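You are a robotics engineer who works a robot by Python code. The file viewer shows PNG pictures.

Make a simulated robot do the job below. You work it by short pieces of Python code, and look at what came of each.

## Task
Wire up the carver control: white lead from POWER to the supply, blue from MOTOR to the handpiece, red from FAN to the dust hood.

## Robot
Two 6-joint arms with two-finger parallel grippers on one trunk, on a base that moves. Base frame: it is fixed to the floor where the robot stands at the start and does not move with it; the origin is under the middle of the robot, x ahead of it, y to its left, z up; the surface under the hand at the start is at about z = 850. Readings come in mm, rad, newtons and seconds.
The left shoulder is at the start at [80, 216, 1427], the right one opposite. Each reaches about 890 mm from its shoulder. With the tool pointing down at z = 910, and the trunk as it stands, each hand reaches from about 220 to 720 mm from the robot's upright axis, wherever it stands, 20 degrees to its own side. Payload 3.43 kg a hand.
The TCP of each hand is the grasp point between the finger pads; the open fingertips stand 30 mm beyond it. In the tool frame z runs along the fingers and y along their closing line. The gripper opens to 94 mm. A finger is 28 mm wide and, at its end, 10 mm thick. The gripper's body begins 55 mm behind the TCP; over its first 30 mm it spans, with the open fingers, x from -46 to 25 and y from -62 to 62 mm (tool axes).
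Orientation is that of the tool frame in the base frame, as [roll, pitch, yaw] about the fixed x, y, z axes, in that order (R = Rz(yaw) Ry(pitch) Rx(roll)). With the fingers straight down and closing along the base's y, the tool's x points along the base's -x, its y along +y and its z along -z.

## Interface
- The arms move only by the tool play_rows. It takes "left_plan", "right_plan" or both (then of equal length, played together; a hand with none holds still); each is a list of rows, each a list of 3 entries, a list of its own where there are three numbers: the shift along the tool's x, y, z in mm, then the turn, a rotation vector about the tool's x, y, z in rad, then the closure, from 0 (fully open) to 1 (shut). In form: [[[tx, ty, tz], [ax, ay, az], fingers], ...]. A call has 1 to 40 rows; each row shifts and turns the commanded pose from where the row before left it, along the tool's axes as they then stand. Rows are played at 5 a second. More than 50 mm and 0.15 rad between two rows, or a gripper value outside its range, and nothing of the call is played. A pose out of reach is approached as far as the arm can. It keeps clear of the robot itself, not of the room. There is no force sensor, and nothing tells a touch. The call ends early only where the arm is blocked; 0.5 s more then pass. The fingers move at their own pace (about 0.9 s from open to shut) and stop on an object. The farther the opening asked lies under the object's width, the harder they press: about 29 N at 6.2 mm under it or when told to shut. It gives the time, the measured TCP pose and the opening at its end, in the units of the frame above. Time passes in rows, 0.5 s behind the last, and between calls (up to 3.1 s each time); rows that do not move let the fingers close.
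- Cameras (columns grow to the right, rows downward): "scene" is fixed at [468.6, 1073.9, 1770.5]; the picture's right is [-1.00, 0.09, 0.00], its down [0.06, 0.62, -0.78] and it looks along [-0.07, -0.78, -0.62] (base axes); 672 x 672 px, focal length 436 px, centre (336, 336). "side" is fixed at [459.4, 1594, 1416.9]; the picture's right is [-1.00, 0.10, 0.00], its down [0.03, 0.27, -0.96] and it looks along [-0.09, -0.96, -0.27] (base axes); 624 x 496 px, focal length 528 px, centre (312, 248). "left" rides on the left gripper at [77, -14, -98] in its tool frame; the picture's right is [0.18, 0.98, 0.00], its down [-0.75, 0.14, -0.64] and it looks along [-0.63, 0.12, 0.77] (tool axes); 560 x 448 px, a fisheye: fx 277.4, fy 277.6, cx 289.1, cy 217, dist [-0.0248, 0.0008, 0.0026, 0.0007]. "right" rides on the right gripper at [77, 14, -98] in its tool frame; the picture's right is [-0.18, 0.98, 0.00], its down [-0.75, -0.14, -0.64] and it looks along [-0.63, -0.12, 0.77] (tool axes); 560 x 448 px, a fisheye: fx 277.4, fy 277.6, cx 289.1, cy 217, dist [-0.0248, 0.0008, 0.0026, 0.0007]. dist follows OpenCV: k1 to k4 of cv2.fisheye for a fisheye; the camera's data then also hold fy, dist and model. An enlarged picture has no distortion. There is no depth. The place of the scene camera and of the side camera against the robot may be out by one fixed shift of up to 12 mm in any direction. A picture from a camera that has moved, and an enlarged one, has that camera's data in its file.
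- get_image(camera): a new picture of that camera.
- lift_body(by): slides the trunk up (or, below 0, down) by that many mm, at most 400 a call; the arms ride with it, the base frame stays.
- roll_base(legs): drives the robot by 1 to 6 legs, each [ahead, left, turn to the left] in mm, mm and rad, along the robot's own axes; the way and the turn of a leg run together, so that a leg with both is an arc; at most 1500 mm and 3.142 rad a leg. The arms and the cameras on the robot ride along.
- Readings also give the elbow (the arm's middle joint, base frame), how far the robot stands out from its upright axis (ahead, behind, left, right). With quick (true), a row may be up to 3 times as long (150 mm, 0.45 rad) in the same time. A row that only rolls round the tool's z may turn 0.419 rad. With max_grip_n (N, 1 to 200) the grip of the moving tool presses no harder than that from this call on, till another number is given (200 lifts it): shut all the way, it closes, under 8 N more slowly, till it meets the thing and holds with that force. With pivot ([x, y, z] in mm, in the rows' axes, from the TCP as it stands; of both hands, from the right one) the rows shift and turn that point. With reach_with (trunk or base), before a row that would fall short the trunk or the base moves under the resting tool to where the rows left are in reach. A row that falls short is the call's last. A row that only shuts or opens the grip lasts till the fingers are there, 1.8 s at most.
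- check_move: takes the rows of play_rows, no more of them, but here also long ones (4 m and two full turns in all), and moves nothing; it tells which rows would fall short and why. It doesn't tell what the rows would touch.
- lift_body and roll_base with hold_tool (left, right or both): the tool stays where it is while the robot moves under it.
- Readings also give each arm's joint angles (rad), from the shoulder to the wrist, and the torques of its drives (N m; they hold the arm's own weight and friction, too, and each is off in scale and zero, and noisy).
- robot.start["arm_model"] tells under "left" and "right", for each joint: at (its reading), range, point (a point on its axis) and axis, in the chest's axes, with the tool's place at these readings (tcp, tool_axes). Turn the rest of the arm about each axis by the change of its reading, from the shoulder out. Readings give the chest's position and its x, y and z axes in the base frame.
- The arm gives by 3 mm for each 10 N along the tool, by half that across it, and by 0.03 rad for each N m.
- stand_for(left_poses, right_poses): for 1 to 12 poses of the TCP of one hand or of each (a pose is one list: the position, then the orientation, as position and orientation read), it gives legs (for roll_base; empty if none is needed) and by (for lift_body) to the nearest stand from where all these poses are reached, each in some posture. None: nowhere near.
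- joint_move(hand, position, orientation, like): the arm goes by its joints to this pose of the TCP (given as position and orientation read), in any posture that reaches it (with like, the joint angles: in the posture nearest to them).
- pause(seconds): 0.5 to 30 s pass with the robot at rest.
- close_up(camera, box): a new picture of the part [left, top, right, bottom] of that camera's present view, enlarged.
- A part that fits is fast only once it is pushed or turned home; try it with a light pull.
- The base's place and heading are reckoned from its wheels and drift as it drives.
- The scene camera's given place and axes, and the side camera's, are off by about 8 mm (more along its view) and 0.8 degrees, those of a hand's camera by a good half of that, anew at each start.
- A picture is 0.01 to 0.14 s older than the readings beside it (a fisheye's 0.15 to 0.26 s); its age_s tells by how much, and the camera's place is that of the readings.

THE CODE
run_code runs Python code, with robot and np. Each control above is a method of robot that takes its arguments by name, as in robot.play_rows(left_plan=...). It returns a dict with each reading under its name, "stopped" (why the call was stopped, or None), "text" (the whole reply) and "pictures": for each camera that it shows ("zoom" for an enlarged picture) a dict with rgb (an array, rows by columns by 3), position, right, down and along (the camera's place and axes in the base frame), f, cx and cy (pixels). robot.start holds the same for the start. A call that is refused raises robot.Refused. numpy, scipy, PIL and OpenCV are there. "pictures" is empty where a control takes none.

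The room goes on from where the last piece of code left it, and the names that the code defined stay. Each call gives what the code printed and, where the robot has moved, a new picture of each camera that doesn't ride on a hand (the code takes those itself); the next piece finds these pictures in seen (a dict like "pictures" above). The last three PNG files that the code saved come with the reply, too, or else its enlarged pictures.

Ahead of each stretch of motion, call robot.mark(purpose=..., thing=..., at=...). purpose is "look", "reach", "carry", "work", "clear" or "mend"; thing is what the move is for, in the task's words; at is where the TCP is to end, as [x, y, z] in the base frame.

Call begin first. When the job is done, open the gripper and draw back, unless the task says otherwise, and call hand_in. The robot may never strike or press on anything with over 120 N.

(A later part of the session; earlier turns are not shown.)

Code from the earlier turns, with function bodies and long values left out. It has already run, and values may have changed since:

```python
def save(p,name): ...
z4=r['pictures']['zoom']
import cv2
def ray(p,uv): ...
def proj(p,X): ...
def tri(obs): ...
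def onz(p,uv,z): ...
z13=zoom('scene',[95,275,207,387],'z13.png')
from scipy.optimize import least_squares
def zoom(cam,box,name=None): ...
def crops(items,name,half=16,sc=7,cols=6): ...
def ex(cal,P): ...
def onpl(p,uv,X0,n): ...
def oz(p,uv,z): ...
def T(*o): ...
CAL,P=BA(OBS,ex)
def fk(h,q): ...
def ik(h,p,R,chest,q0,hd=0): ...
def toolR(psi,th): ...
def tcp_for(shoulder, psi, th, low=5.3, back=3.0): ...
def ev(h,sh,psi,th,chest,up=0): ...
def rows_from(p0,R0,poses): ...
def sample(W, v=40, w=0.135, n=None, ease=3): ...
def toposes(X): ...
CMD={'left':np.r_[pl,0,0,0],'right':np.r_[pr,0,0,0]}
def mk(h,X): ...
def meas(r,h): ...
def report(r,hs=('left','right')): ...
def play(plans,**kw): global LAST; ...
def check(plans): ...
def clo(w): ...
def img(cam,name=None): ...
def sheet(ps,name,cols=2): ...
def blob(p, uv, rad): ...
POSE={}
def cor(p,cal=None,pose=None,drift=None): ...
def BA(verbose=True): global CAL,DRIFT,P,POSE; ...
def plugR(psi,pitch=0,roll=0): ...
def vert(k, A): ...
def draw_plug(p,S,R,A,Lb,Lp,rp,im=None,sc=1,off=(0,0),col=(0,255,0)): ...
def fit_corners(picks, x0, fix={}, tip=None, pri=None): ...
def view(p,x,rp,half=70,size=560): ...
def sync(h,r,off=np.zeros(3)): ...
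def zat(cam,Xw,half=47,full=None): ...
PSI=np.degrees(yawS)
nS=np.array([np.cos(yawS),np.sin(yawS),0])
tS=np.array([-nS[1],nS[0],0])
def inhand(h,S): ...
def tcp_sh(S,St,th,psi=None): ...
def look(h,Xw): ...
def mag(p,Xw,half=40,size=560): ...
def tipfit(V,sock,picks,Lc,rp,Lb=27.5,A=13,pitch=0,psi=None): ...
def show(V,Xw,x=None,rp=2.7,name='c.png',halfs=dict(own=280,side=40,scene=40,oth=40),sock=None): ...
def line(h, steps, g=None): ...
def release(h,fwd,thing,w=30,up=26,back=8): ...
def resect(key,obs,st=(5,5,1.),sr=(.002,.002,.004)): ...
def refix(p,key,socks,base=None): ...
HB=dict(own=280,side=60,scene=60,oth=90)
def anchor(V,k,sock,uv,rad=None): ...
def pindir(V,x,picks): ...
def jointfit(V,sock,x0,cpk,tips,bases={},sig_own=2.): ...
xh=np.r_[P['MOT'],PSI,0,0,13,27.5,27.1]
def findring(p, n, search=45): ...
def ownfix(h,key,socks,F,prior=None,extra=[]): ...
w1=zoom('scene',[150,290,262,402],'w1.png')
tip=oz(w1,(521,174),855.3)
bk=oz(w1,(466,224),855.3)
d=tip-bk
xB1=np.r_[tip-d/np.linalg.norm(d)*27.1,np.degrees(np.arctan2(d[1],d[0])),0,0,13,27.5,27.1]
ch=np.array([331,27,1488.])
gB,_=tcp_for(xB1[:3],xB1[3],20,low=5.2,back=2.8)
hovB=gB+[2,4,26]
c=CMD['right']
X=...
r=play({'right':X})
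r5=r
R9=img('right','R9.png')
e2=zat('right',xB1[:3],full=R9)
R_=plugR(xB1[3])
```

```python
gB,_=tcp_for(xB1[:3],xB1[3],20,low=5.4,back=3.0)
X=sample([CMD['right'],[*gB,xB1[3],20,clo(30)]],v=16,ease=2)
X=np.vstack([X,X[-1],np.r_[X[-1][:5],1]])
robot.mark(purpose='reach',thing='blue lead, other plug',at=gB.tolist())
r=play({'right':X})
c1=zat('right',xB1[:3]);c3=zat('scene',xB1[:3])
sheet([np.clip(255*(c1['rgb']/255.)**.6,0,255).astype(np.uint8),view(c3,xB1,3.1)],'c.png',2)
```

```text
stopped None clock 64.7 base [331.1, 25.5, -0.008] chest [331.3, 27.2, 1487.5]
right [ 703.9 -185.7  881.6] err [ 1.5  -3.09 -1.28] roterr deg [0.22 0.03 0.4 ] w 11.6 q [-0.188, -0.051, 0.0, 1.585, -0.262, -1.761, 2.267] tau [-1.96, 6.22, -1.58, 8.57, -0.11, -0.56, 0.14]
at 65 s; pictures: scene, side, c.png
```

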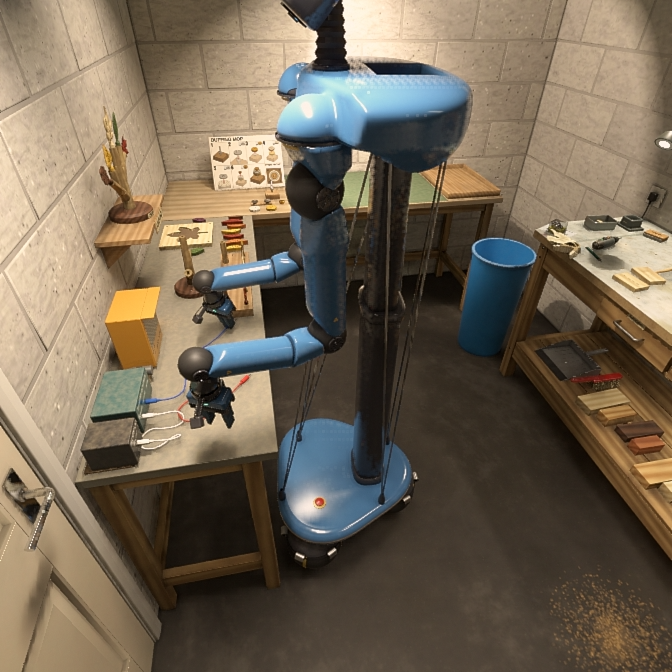

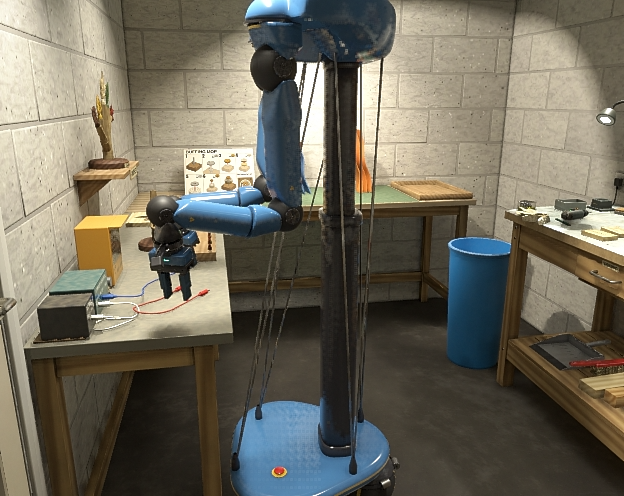

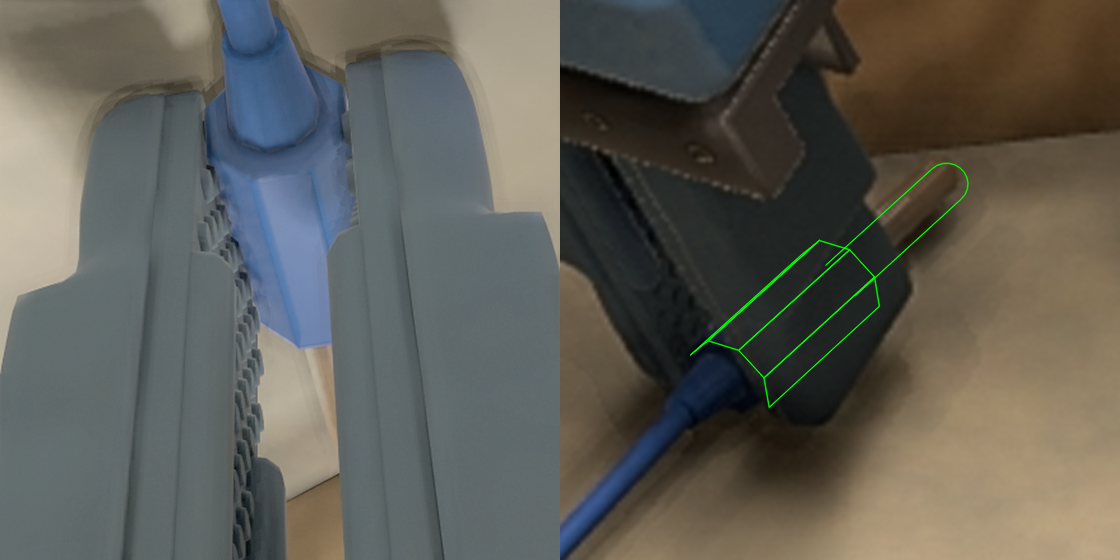

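```python
St=inhand('right',xB1[:3]);print(St)
pre=tcp_sh(P['HP']-nS*34.2+tS*1.5,St,20);print(pre)
c=CMD['right']
X=sample([c,[709,-172,912,-116,20,1],[785,-105,932,-60,20,1],[815,25,924,-8,20,1],[*pre,PSI,20,1]],w=0.125,v=30)
print(len(X));check({'right':X})
robot.mark(purpose='carry',thing='blue lead plug to the handpiece',at=pre.tolist())
r=play({'right':X})
V=look('right',P['HP']-nS*14);show(V,P['HP']-nS*14,sock='HP',rp=3.1,halfs=HB)
```

```text
[-15.39   0.    34.95]
[839.25  55.41 916.53]
21
every row is in reach
stopped None clock 69.4 base [331.1, 25.5, -0.008] chest [331.4, 27.3, 1487.5]
right [837.8  53.1 917.1] err [-1.45 -2.31  0.57] roterr deg [ 0.38 -0.25  0.13] w 11.6 q [-0.581, 0.204, 0.0, 1.386, -0.164, -1.274, 0.511] tau [-1.93, 12.92, -1.8, 9.77, -0.06, 0.05, 0.15]
at 69 s; pictures: scene, side, own.png, c.png
```

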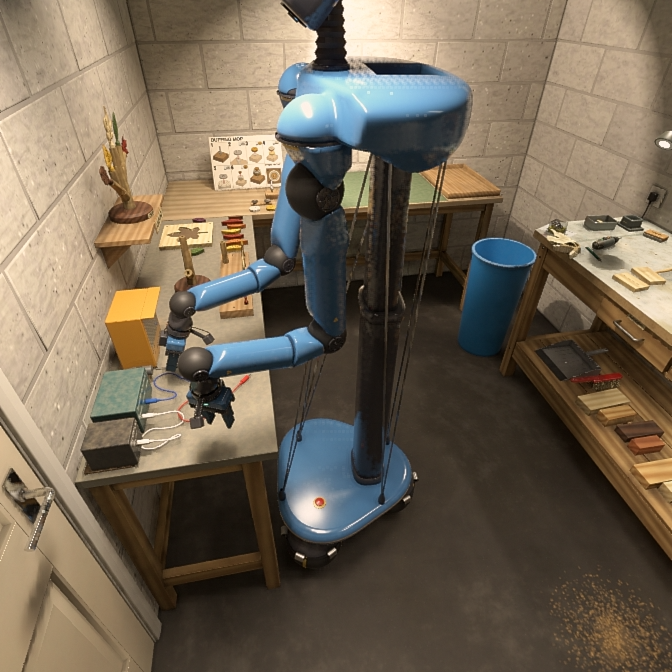

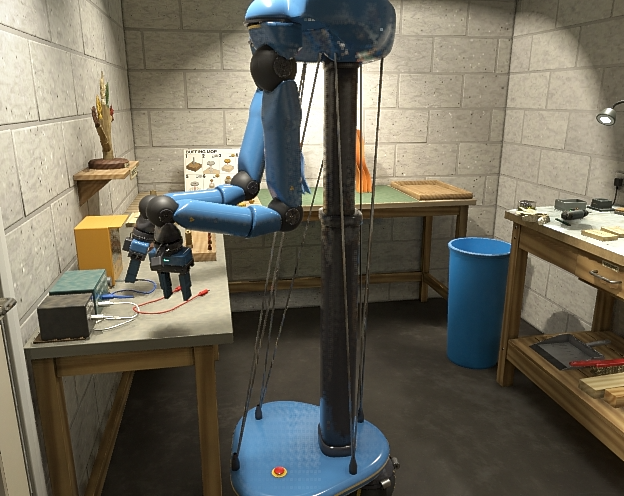

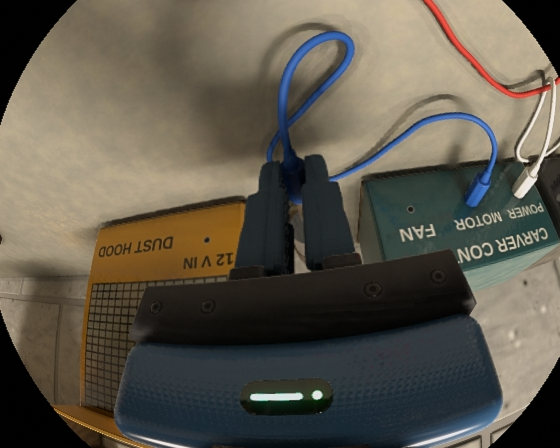

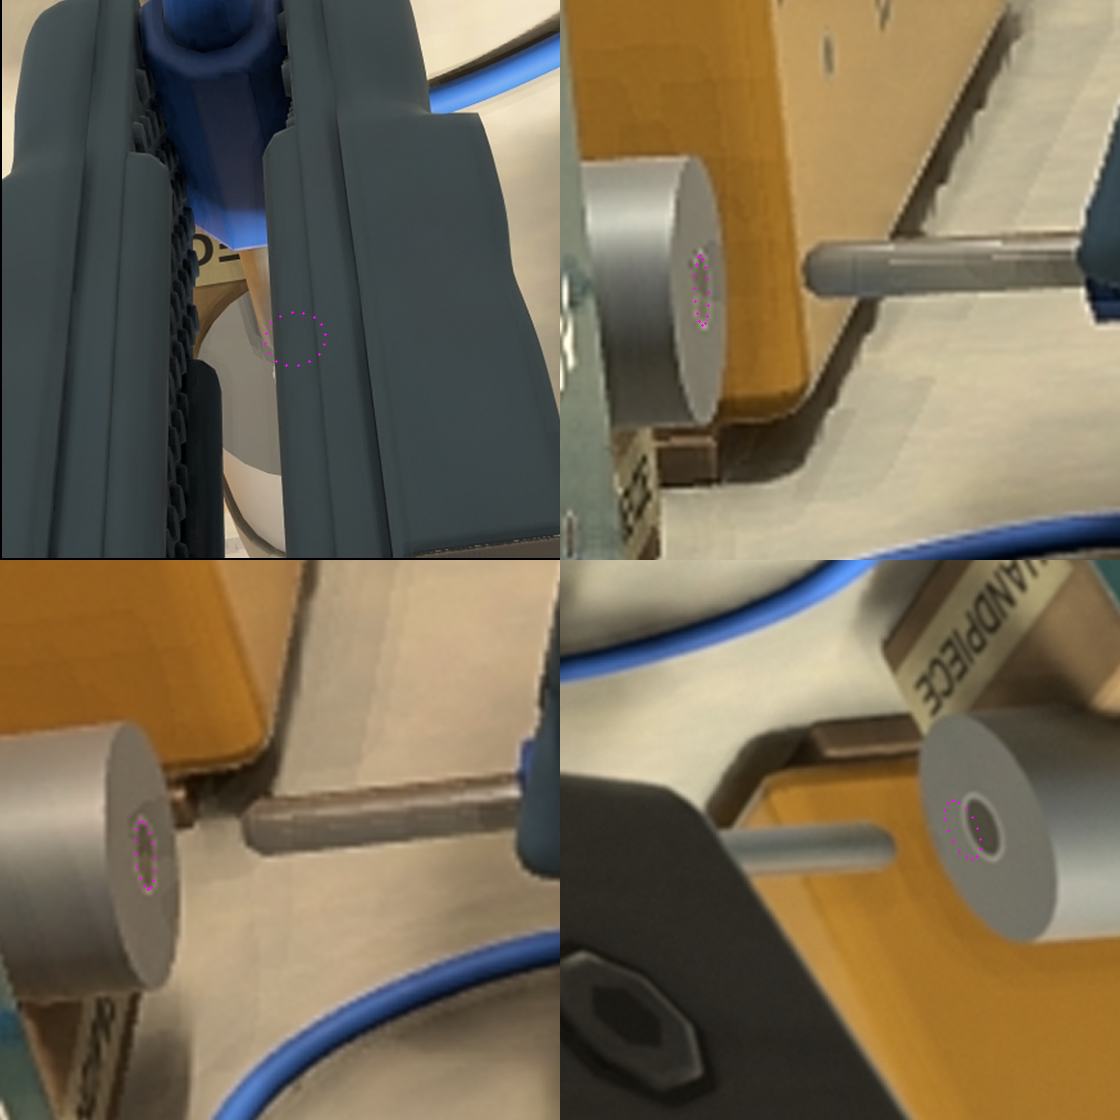

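```python
def tile(V,k,uv): sc,off=V['offs'][k];return np.array(uv)/sc+off
anchor(V,'oth','HP',(422,267),15)
obs=ownfix('right','R10',['HOOD','FAN'],V['full'],None);V['own']['pose']='R10'
tips=dict(side=(272,270),scene=(271,267),oth=(313,287));bases=dict(side=(515,258),scene=(505,242),oth=(185,290.5))
x=tipfit(V,'HP',tips,27.1,3.1)
ow=V['own']
x=jointfit(V,'HP',x,[(ow,2,0,tile(V,'own',(231,250))),(ow,3,0,tile(V,'own',(196,227))),(ow,2,1,tile(V,'own',(191,85))),(ow,1,1,tile(V,'own',(246,77)))],tips,bases)
show(V,P['HP']-nS*14,x,3.1,sock='HP',halfs=HB)
```

```text
anchor oth [ 6.45 -0.77]
HOOD [326.35 292.22] 0.88
FAN [245.19 314.46] 0.9
R10 [-6.1  -1.19 -0.84] [-0.    0.07 -0.03] res [0.02 0.02]
tip centre [886.65  57.72 890.29] res [0.18 0.09 0.15] gap 10.105553294647718 left -0.43353579028019174 up 1.3372465266309064
  without side [10.02 -0.45  1.38]
  without scene [10.43  0.59  1.67]
  without oth [10.09 -0.79  1.13]
tip ahead/left/up [-13.09  -1.04   0.94] yaw off -0.4220526732764416 pitch 0.3705680436208122 res [-0.4  0.2  0.9  1.5  1.8 -0.7  0.2 -1.9 -0.1  1.4 -0.8 -0.6  0.1 -0.9  0.1 -0.3  0.4 -0.4 -0.6  0.9 -0.5  0.3  1.9]
at 69 s; pictures: c.png
```

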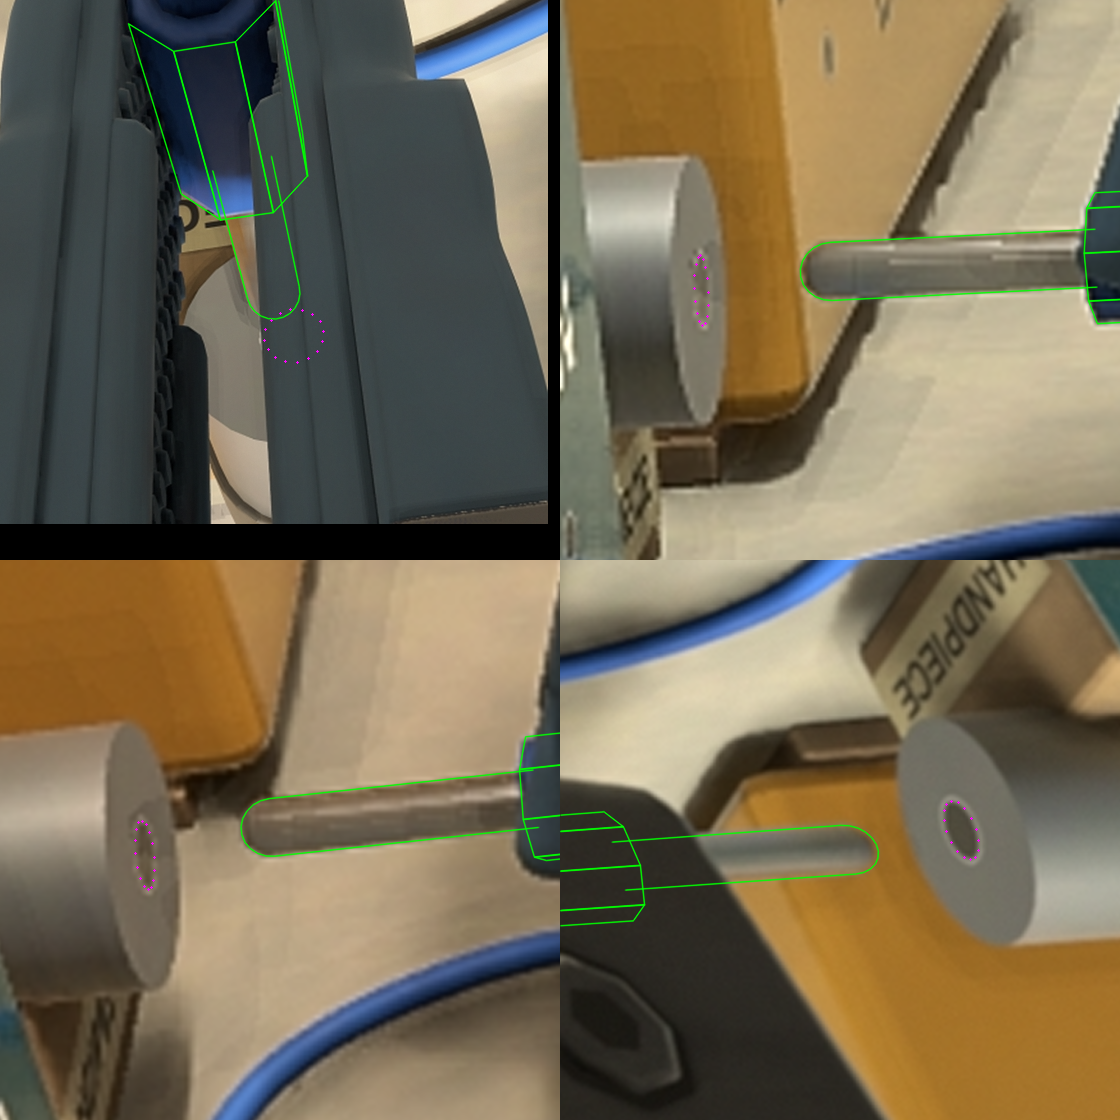

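```python
D=40.2;l,u=.95,-1.0
X=line('right',[(a,l,u) for a in (3.5,8,12,16,21,26,31,36,41,45,48.5,D+11)])
robot.mark(purpose='work',thing='blue lead plug into the handpiece',at=(CMD['right'][:3]+nS*D).tolist())
r=play({'right':X})
V=look('right',P['HP']-nS*3)
obs=ownfix('right','R11',['HOOD','FAN'],V['full'],'R10');V['own']['pose']='R11'
xh=np.r_[P['HP'],PSI,0,0,13,27.5,27.1];show(V,P['HP']-nS*3,xh,3.1,sock='HP')
```

```text
stopped None clock 72.1 base [330.7, 25.5, -0.008] chest [325.8, 28.4, 1487.9]
right [879.8  57.9 917.1] err [-10.36  -3.03   1.57] roterr deg [0.46 0.68 0.42] w 11.6 q [-0.532, 0.335, 0.0, 1.196, -0.138, -1.225, 0.463] tau [2.37, 21.73, -1.84, 14.2, -1.61, 3.17, 0.13]
HOOD [304.61 265.19] 0.82
FAN [249.58 285.8 ] 0.84
R11 [-4.4  -1.9   0.12] [-0.02  0.01 -0.03] res [0.02 0.01]
at 72 s; pictures: scene, side, own.png, c.png
```

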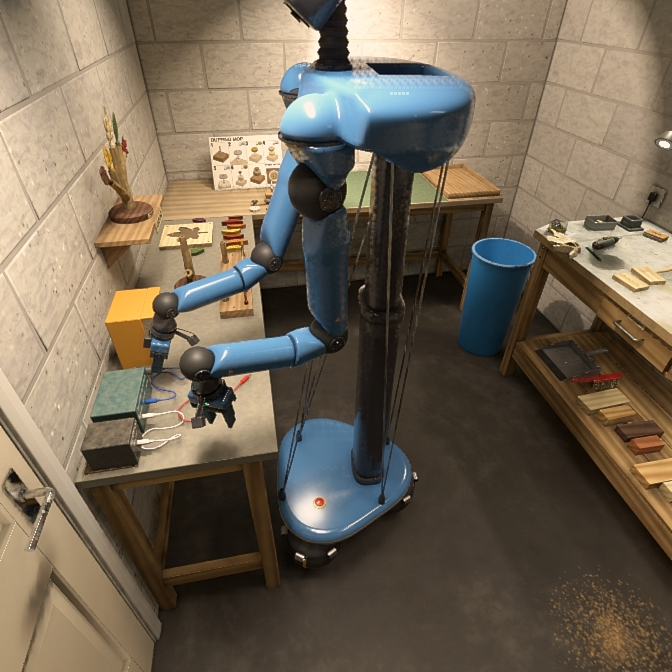

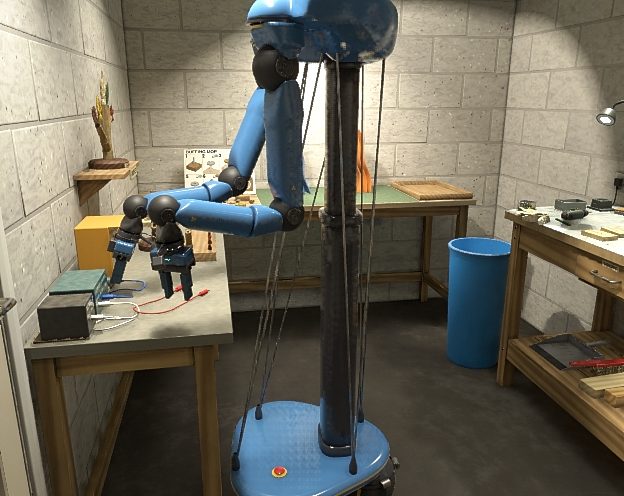

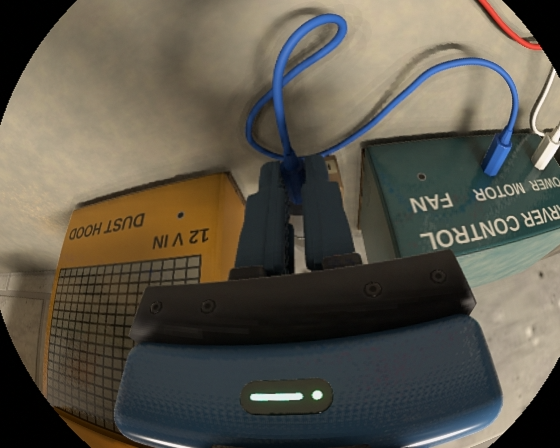

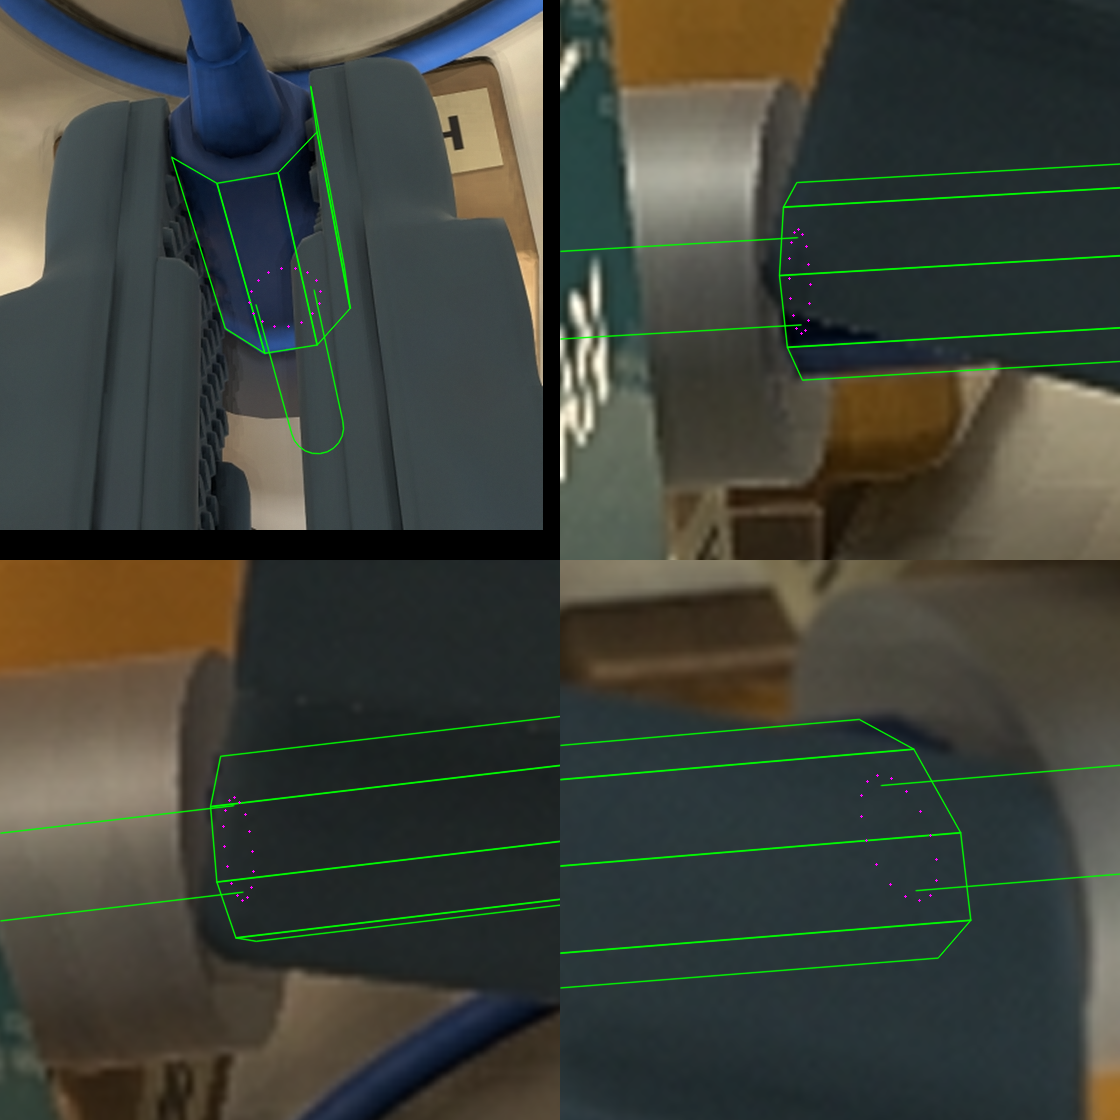

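```python
X=line('right',[(a,0,0) for a in (-5.5,-11,-14.8)])
robot.mark(purpose='work',thing='blue lead plug, light pull at the handpiece',at=(X[-1][:3]+nS*3.8).tolist())
r=play({'right':X})
V=look('right',P['HP']-nS*3)
obs=ownfix('right','R12',['HOOD','FAN'],V['full'],'R11');V['own']['pose']='R12'
show(V,P['HP']-nS*3,xh,3.1,sock='HP')
w1=zoom('scene',[165,335,277,447]);w2=zoom('side',[120,255,224,338]);sheet([w1,w2],'w1.png')
```

```text
stopped None clock 73.0 base [331.6, 25.5, -0.008] chest [333.7, 27.6, 1487.8]
right [879.1  57.6 915.7] err [ 3.68 -2.01  0.17] roterr deg [ 0.72 -0.45  0.25] w 11.6 q [-0.541, 0.305, 0.0, 1.243, -0.15, -1.218, 0.475] tau [-1.2, 10.41, -1.49, 8.96, -0.22, -1.73, 0.23]
HOOD [310.94 285.44] 0.84
FAN [236.88 308.63] 0.85
R12 [-5.31 -2.1  -0.14] [-0.02  0.02 -0.03] res [0.02 0.02]
at 73 s; pictures: scene, side, own.png, c.png, w1.png
```

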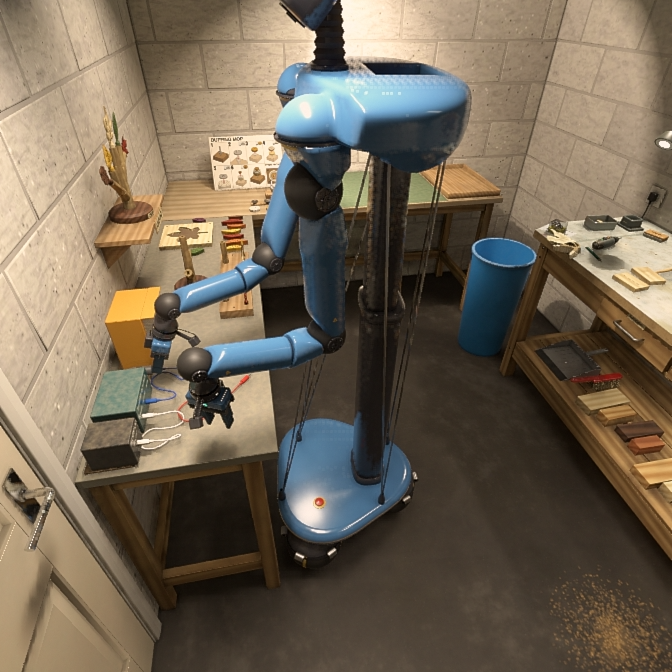

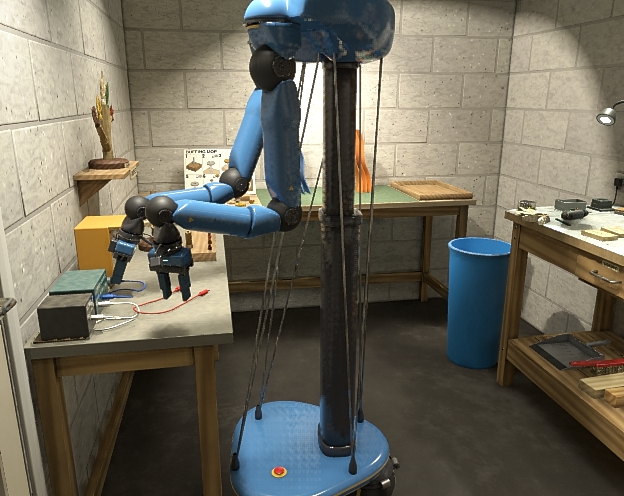

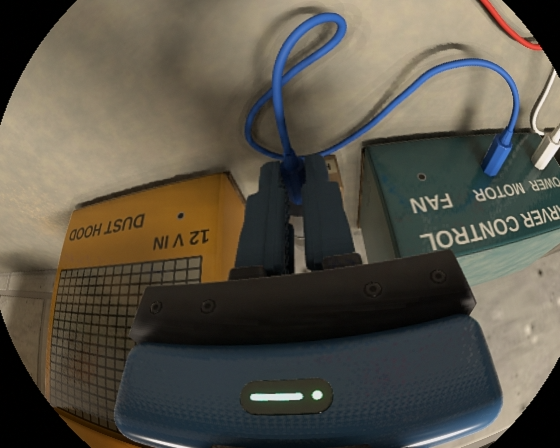

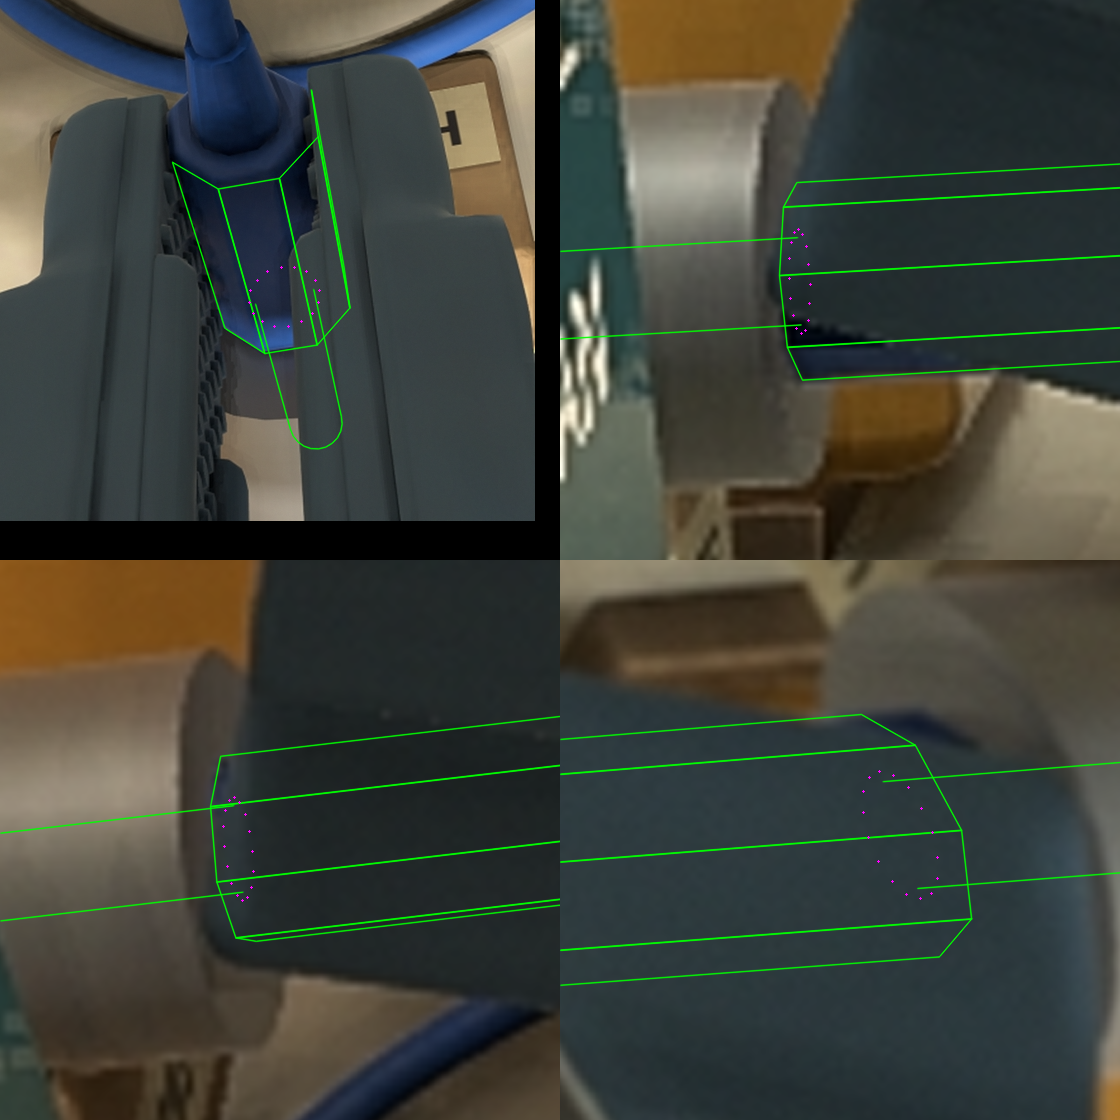

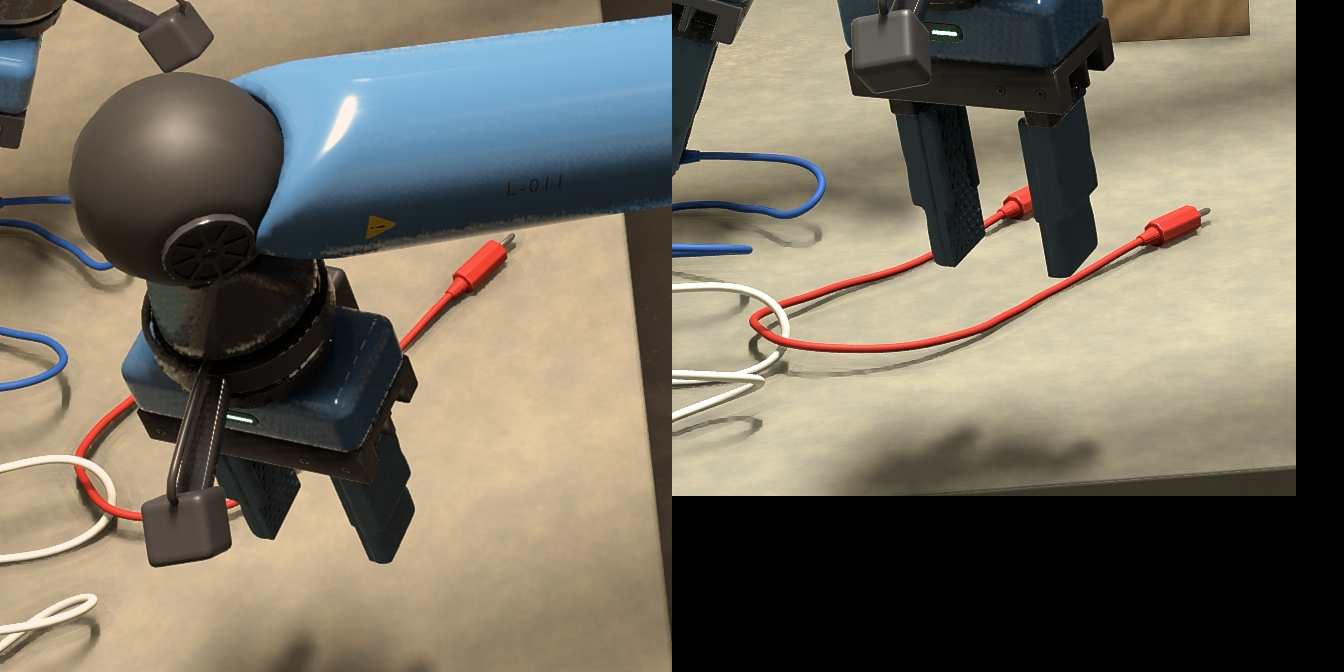

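```python
r=release('right',3.8,'blue lead plug at the handpiece',up=24,back=22)
print('RA rear',oz(w2,(337,208),855.3),'tail',oz(w2,(322,217),855.3),'cable',oz(w2,(312,225),852))
print('RB',T((w1,(511,238)),(w2,(535,210))),T((w1,(462,281)),(w2,(481,235))))
tip=oz(w1,(511,238),855.3);bk=oz(w1,(462,281),855.3);d=tip-bk;print(tip,bk,np.linalg.norm(d),np.degrees(np.arctan2(d[1],d[0])))
Rf=img('right','Rf.png')
```

```text
stopped None clock 74.8 base [331.1, 25.5, -0.008] chest [330.9, 27.0, 1486.8]
right [857.3  55.2 943.2] err [ 0.01 -2.78  3.67] roterr deg [ 0.29 -0.49  0.38] w 30.1 q [-0.564, 0.248, 0.0, 1.405, -0.159, -1.332, 0.48] tau [-1.94, 12.99, -1.78, 9.27, -0.08, 0.04, 0.03]
RA rear [712.18  56.87 855.3 ] tail [717.73  69.36 855.3 ] cable [722.56  71.52 852.  ]
RB (array([612.19,  71.67, 856.21]), array([0.43, 0.43])) (array([635.95,  98.64, 853.84]), array([0.05, 0.05]))
[612.78  70.68 855.3 ] [635.72 100.19 855.3 ] 37.38041112229407 -127.869742964448
at 75 s; pictures: scene, side, Rf.png
```

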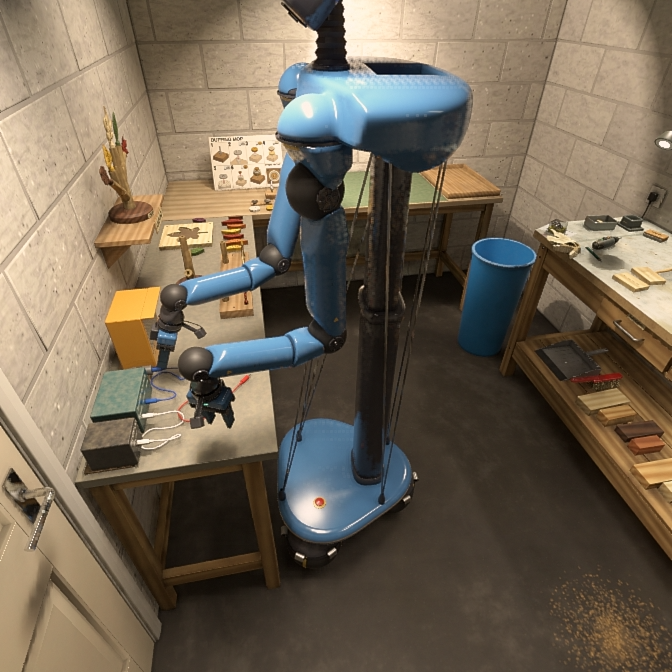

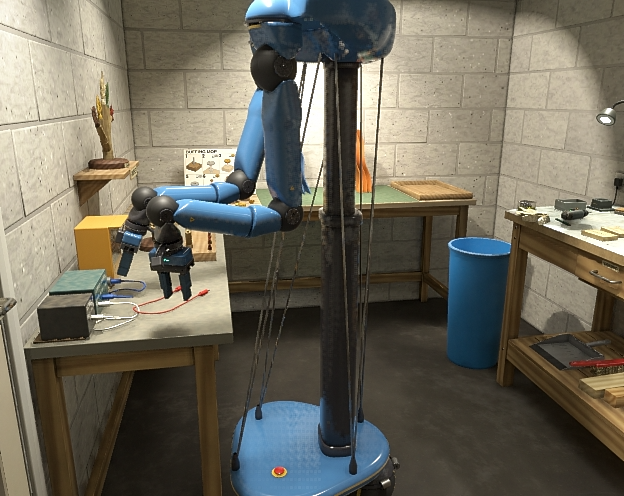

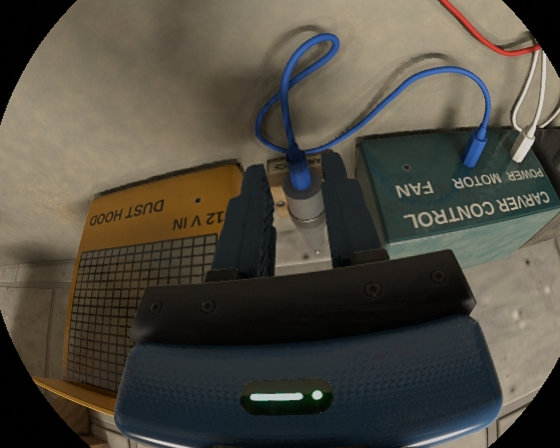

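```python
print('blue arch',T((w1,(65,360)),(w2,(79,249))),'curl',T((w1,(112,255)),(w2,(152,183))),'white hook',T((w1,(113,503)),(w2,(115,327))))
xRA=np.r_[700,32,855.3,-116,0,0,13,27.5,10.]
gR,_=tcp_for(xRA[:3],xRA[3],10,low=4.8);hovR=gR+[2,4,30]
XR=sample([CMD['right'],[795,35,962,14,16,clo(34)],[768,-90,968,70,12,clo(40)],[772,-195,965,125,10,clo(46)]],w=0.13,v=36)
XL=sample([CMD['left'],[700,130,950,-114,10,clo(42)],[*hovR,xRA[3],10,clo(42)]],v=32)
n=len(XR)+2;print(len(XR),len(XL))
XL=np.vstack([[CMD['left']]*(n-len(XL)),XL]);XR=np.vstack([XR,[XR[-1]]*(n-len(XR))])
print(np.linalg.norm(XL[:,:2]-XR[:,:2],axis=1).round())
check({'left':XL,'right':XR})
robot.mark(purpose='reach',thing='red lead plug',at=hovR.tolist())
r=play({'left':XL,'right':XR});r6=r
L6=img('left','L6.png');R13=img('right','R13.png');e2=zat('left',xRA[:3],full=L6);c2=zat('side',xRA[:3]);c3=zat('scene',xRA[:3])
sheet([e2,view(c2,xRA,1.75),view(c3,xRA,1.75)],'c.png',3)
```

```text
blue arch (array([815.37, 158.48, 875.98]), array([0.37, 0.37])) curl (array([796.71, 100.06, 887.71]), array([4.39, 4.39])) white hook (array([779.8 , 247.23, 871.67]), array([0.07, 0.07]))
20 12
[326. 320. 316. 326. 339. 353. 368. 382. 397. 411. 417. 415. 403. 387. 371. 354. 337. 319. 298. 279. 265. 258.]
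every row is in reach
stopped None clock 79.8 base [331.1, 25.5, -0.008] chest [331.3, 26.8, 1486.8]
left [714.2  55.8 914.3] err [2.56 0.03 1.82] roterr deg [ 0.06 -0.07 -0.11] w 41.8 q [-0.447, -0.007, 0.0, 1.662, 0.173, -1.655, -1.564] tau [-0.1, 7.84, 0.2, 6.5, 0.19, -0.08, 0.09]
right [ 772.5 -198.3  964.2] err [ 0.5 -3.3 -0.8] roterr deg [ 0.19 -0.32  0.1 ] w 45.7 q [0.101, 0.082, 0.0, 1.717, 0.141, -1.906, -2.25] tau [-1.76, 9.58, -1.67, 8.84, 0.19, -0.39, 0.11]
at 80 s; pictures: scene, side, L6.png, R13.png, c.png
```

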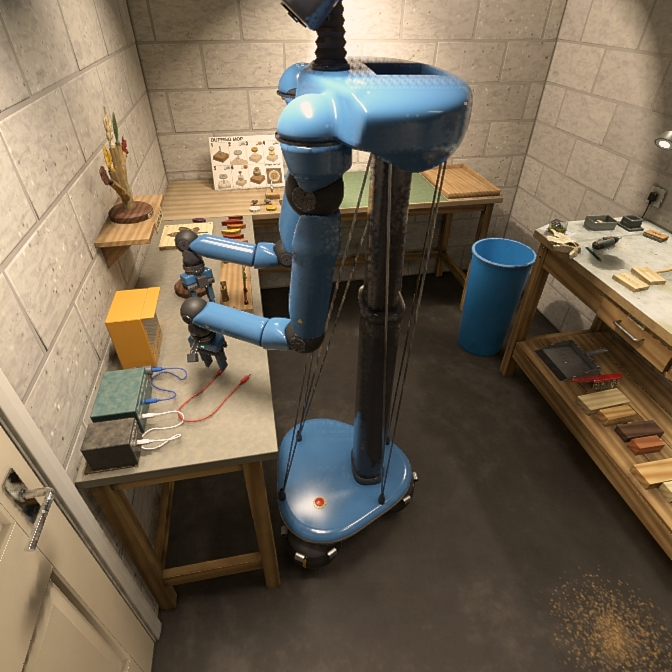

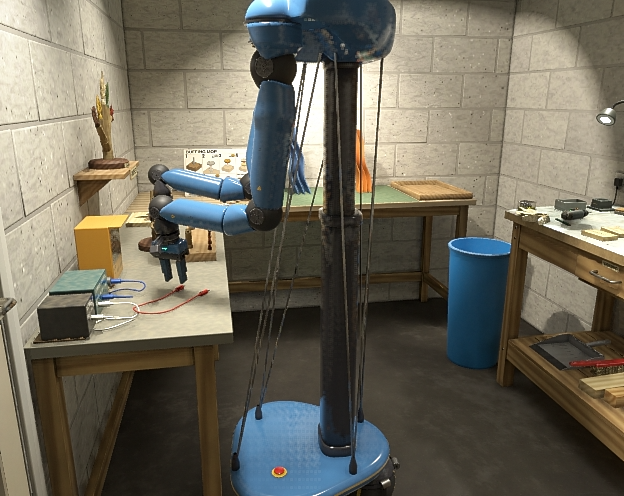

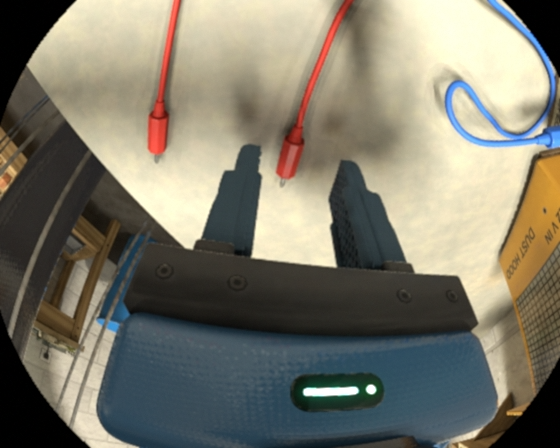

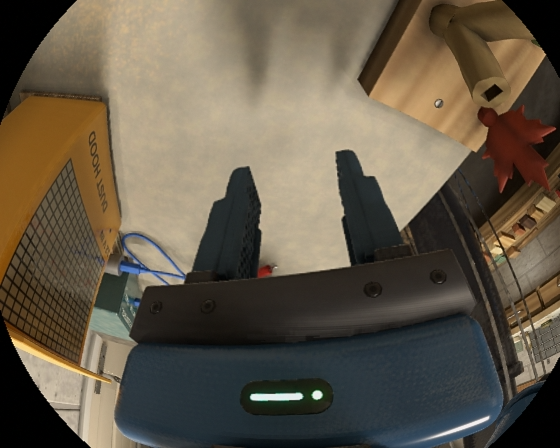

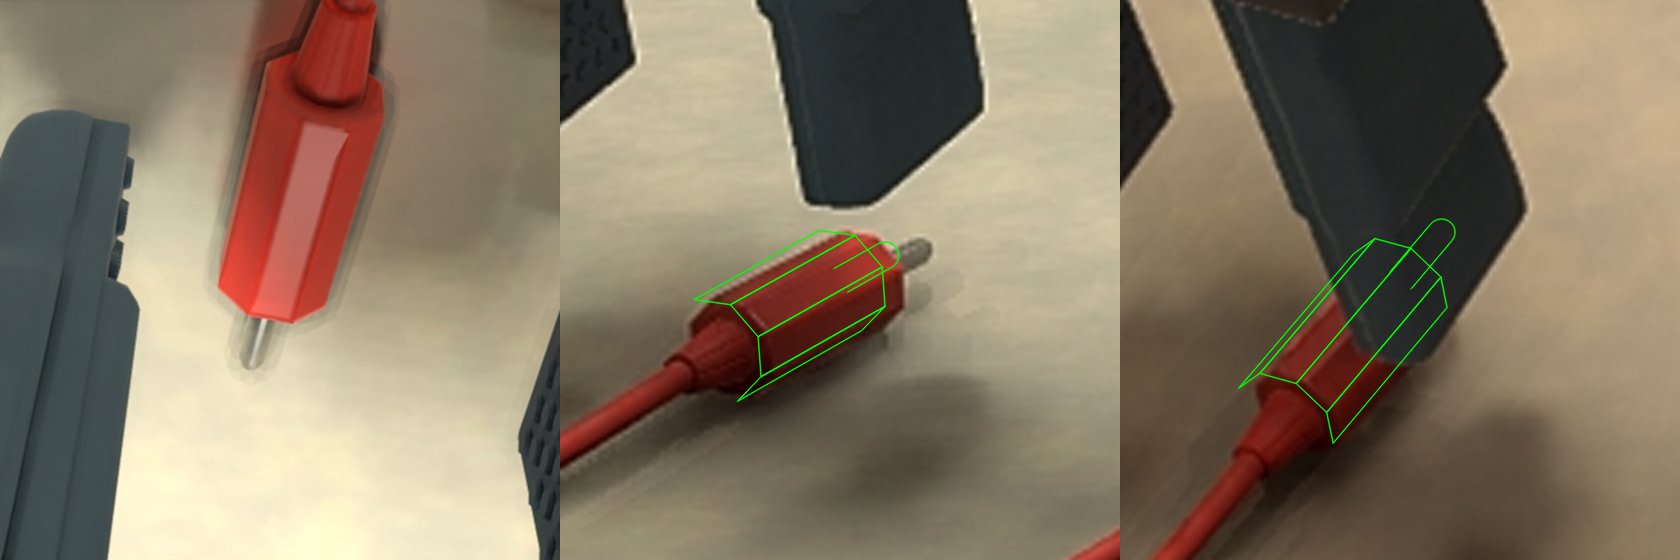

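```python
def vpx(p,x,uv,half=70): return np.array(uv)/(280/half)+proj(cor(p),x[:3])-half
def plugfix(key,x0,cpk,axpk,socks=[],freeL=True):
    # joint fit of a lying plug and of the hand camera's place; axpk: (picture, distance along axis or 'c', uv)
    for o in cpk: o[0]['pose']=key
    for o in socks: o[0]['pose']=key
    def f(a):
        x=a[6:];po=dict(POSE);po[key]=a[:6];R=plugR(x[3],x[4],x[5]);d=R[:,0]
        r=list(a[:6]/[4,4,1,.002,.002,.004])+[(x[2]-855.3)/.4,x[4]/.7,x[5]/4,(x[6]-x0[8])/(3 if freeL else .1)]
        for p,k,e,uv in cpk: r+=list((proj(cor(p,pose=po),x[:3]+R@vert(k,13)-d*27.5*e)-uv)/2)
        for p,s,uv in axpk: r+=list((proj(cor(p,pose=po),x[:3]+d*(x[6] if s=='c' else s))-uv)/(2 if p['cam'] in('left','right') else .7))
        for p,X,uv in socks: r+=list((proj(cor(p,pose=po),X)-uv)/.7)
        return np.array(r)
    s=least_squares(f,np.r_[np.zeros(6),x0[:6],x0[8]],x_scale='jac',loss='soft_l1');POSE[key]=s.x[:6]
    x=np.r_[s.x[6:12],13,27.5,s.x[12]];print(key,s.x[:3],np.degrees(s.x[3:6]),'plug',x,'res',s.fun[6:].round(1));return x
hz=zat('left',P['HOOD'],full=L6);uvh,sc=findring(hz,'HOOD');print(uvh,sc)
x=plugfix('L6',xRA,[(e2,2,0,(251,319)),(e2,1,0,(293,323)),(e2,3,0,(219,287)),(e2,0,0,(327,303)),(e2,2,1,(302,119)),(e2,1,1,(352,128)),(e2,0,1,(384,112))],
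  [(e2,'c',(252,356)),(c2,'c',vpx(c2,xRA,(360,250))),(c2,-37.8,vpx(c2,xRA,(123,373))),(c3,-37.8,vpx(c3,xRA,(132,460)))],[(hz,P['HOOD'],uvh)] if sc>.5 else [])
xRA=x
sheet([draw_plug(e2,x[:3],plugR(*x[3:6]),13,27.5,x[8]+1.75,1.75),view(c2,xRA,1.75),view(c3,xRA,1.75)],'c.png',3)
```

```text
[412.49 277.05] 0.8441952
L6 [-2.44 -1.42  0.4 ] [-0.01  0.03  0.08] plug [ 697.28   31.84  855.23 -118.01   -0.35   -2.67   13.     27.5    12.41] res [-0.2 -0.5 -0.7  0.8 -0.5 -1.7  1.3 -0.4 -0.6  0.9 -0.3  0.9 -0.5  0.2  0.1 -0.   0.9 -0.   0.1  0.  -0.2 -0.2 -0.7 -0.   0.9  0.4  0.  -0.1]
at 80 s; pictures: c.png
```

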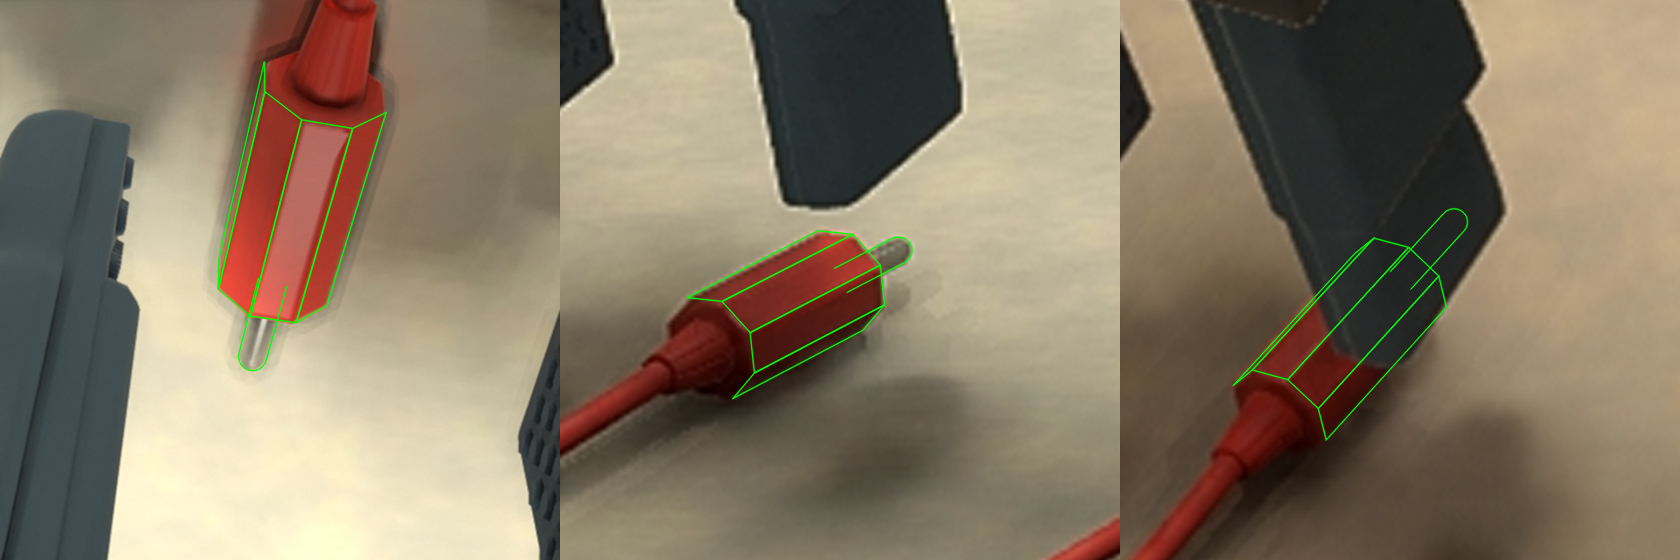

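```python
sync('left',r6,POSE['L6'][:3]);print(CMD['left'])
gR,_=tcp_for(xRA[:3],xRA[3],10,low=4.9,back=3.4);print(gR)
X=sample([CMD['left'],[*gR,xRA[3],10,clo(30)]],v=16,ease=2)
X=np.vstack([X,X[-1],np.r_[X[-1][:5],1]])
robot.mark(purpose='reach',thing='red lead plug',at=gR.tolist())
r=play({'left':X})
c1=zat('left',xRA[:3]);c2=zat('side',xRA[:3]);c4=zoom('scene',[135,345,247,457])
sheet([c1,view(c2,xRA,1.75),cv2.resize(c4['rgb'],(560,560))],'c.png',3)
```

```text
[ 711.76   54.38  914.7  -116.11   10.      0.55]
[707.8   51.61 882.3 ]
stopped None clock 81.8 base [331.0, 25.5, -0.008] chest [330.0, 27.2, 1488.3]
left [708.5  54.5 882.2] err [ 0.7   2.89 -0.1 ] roterr deg [ 0.02  0.09 -0.02] w 12.0 q [-0.461, -0.003, 0.0, 1.559, 0.173, -1.562, -1.597] tau [-0.79, 8.45, -0.16, 5.78, 0.13, 1.02, 0.05]
at 82 s; pictures: scene, side, c.png
```

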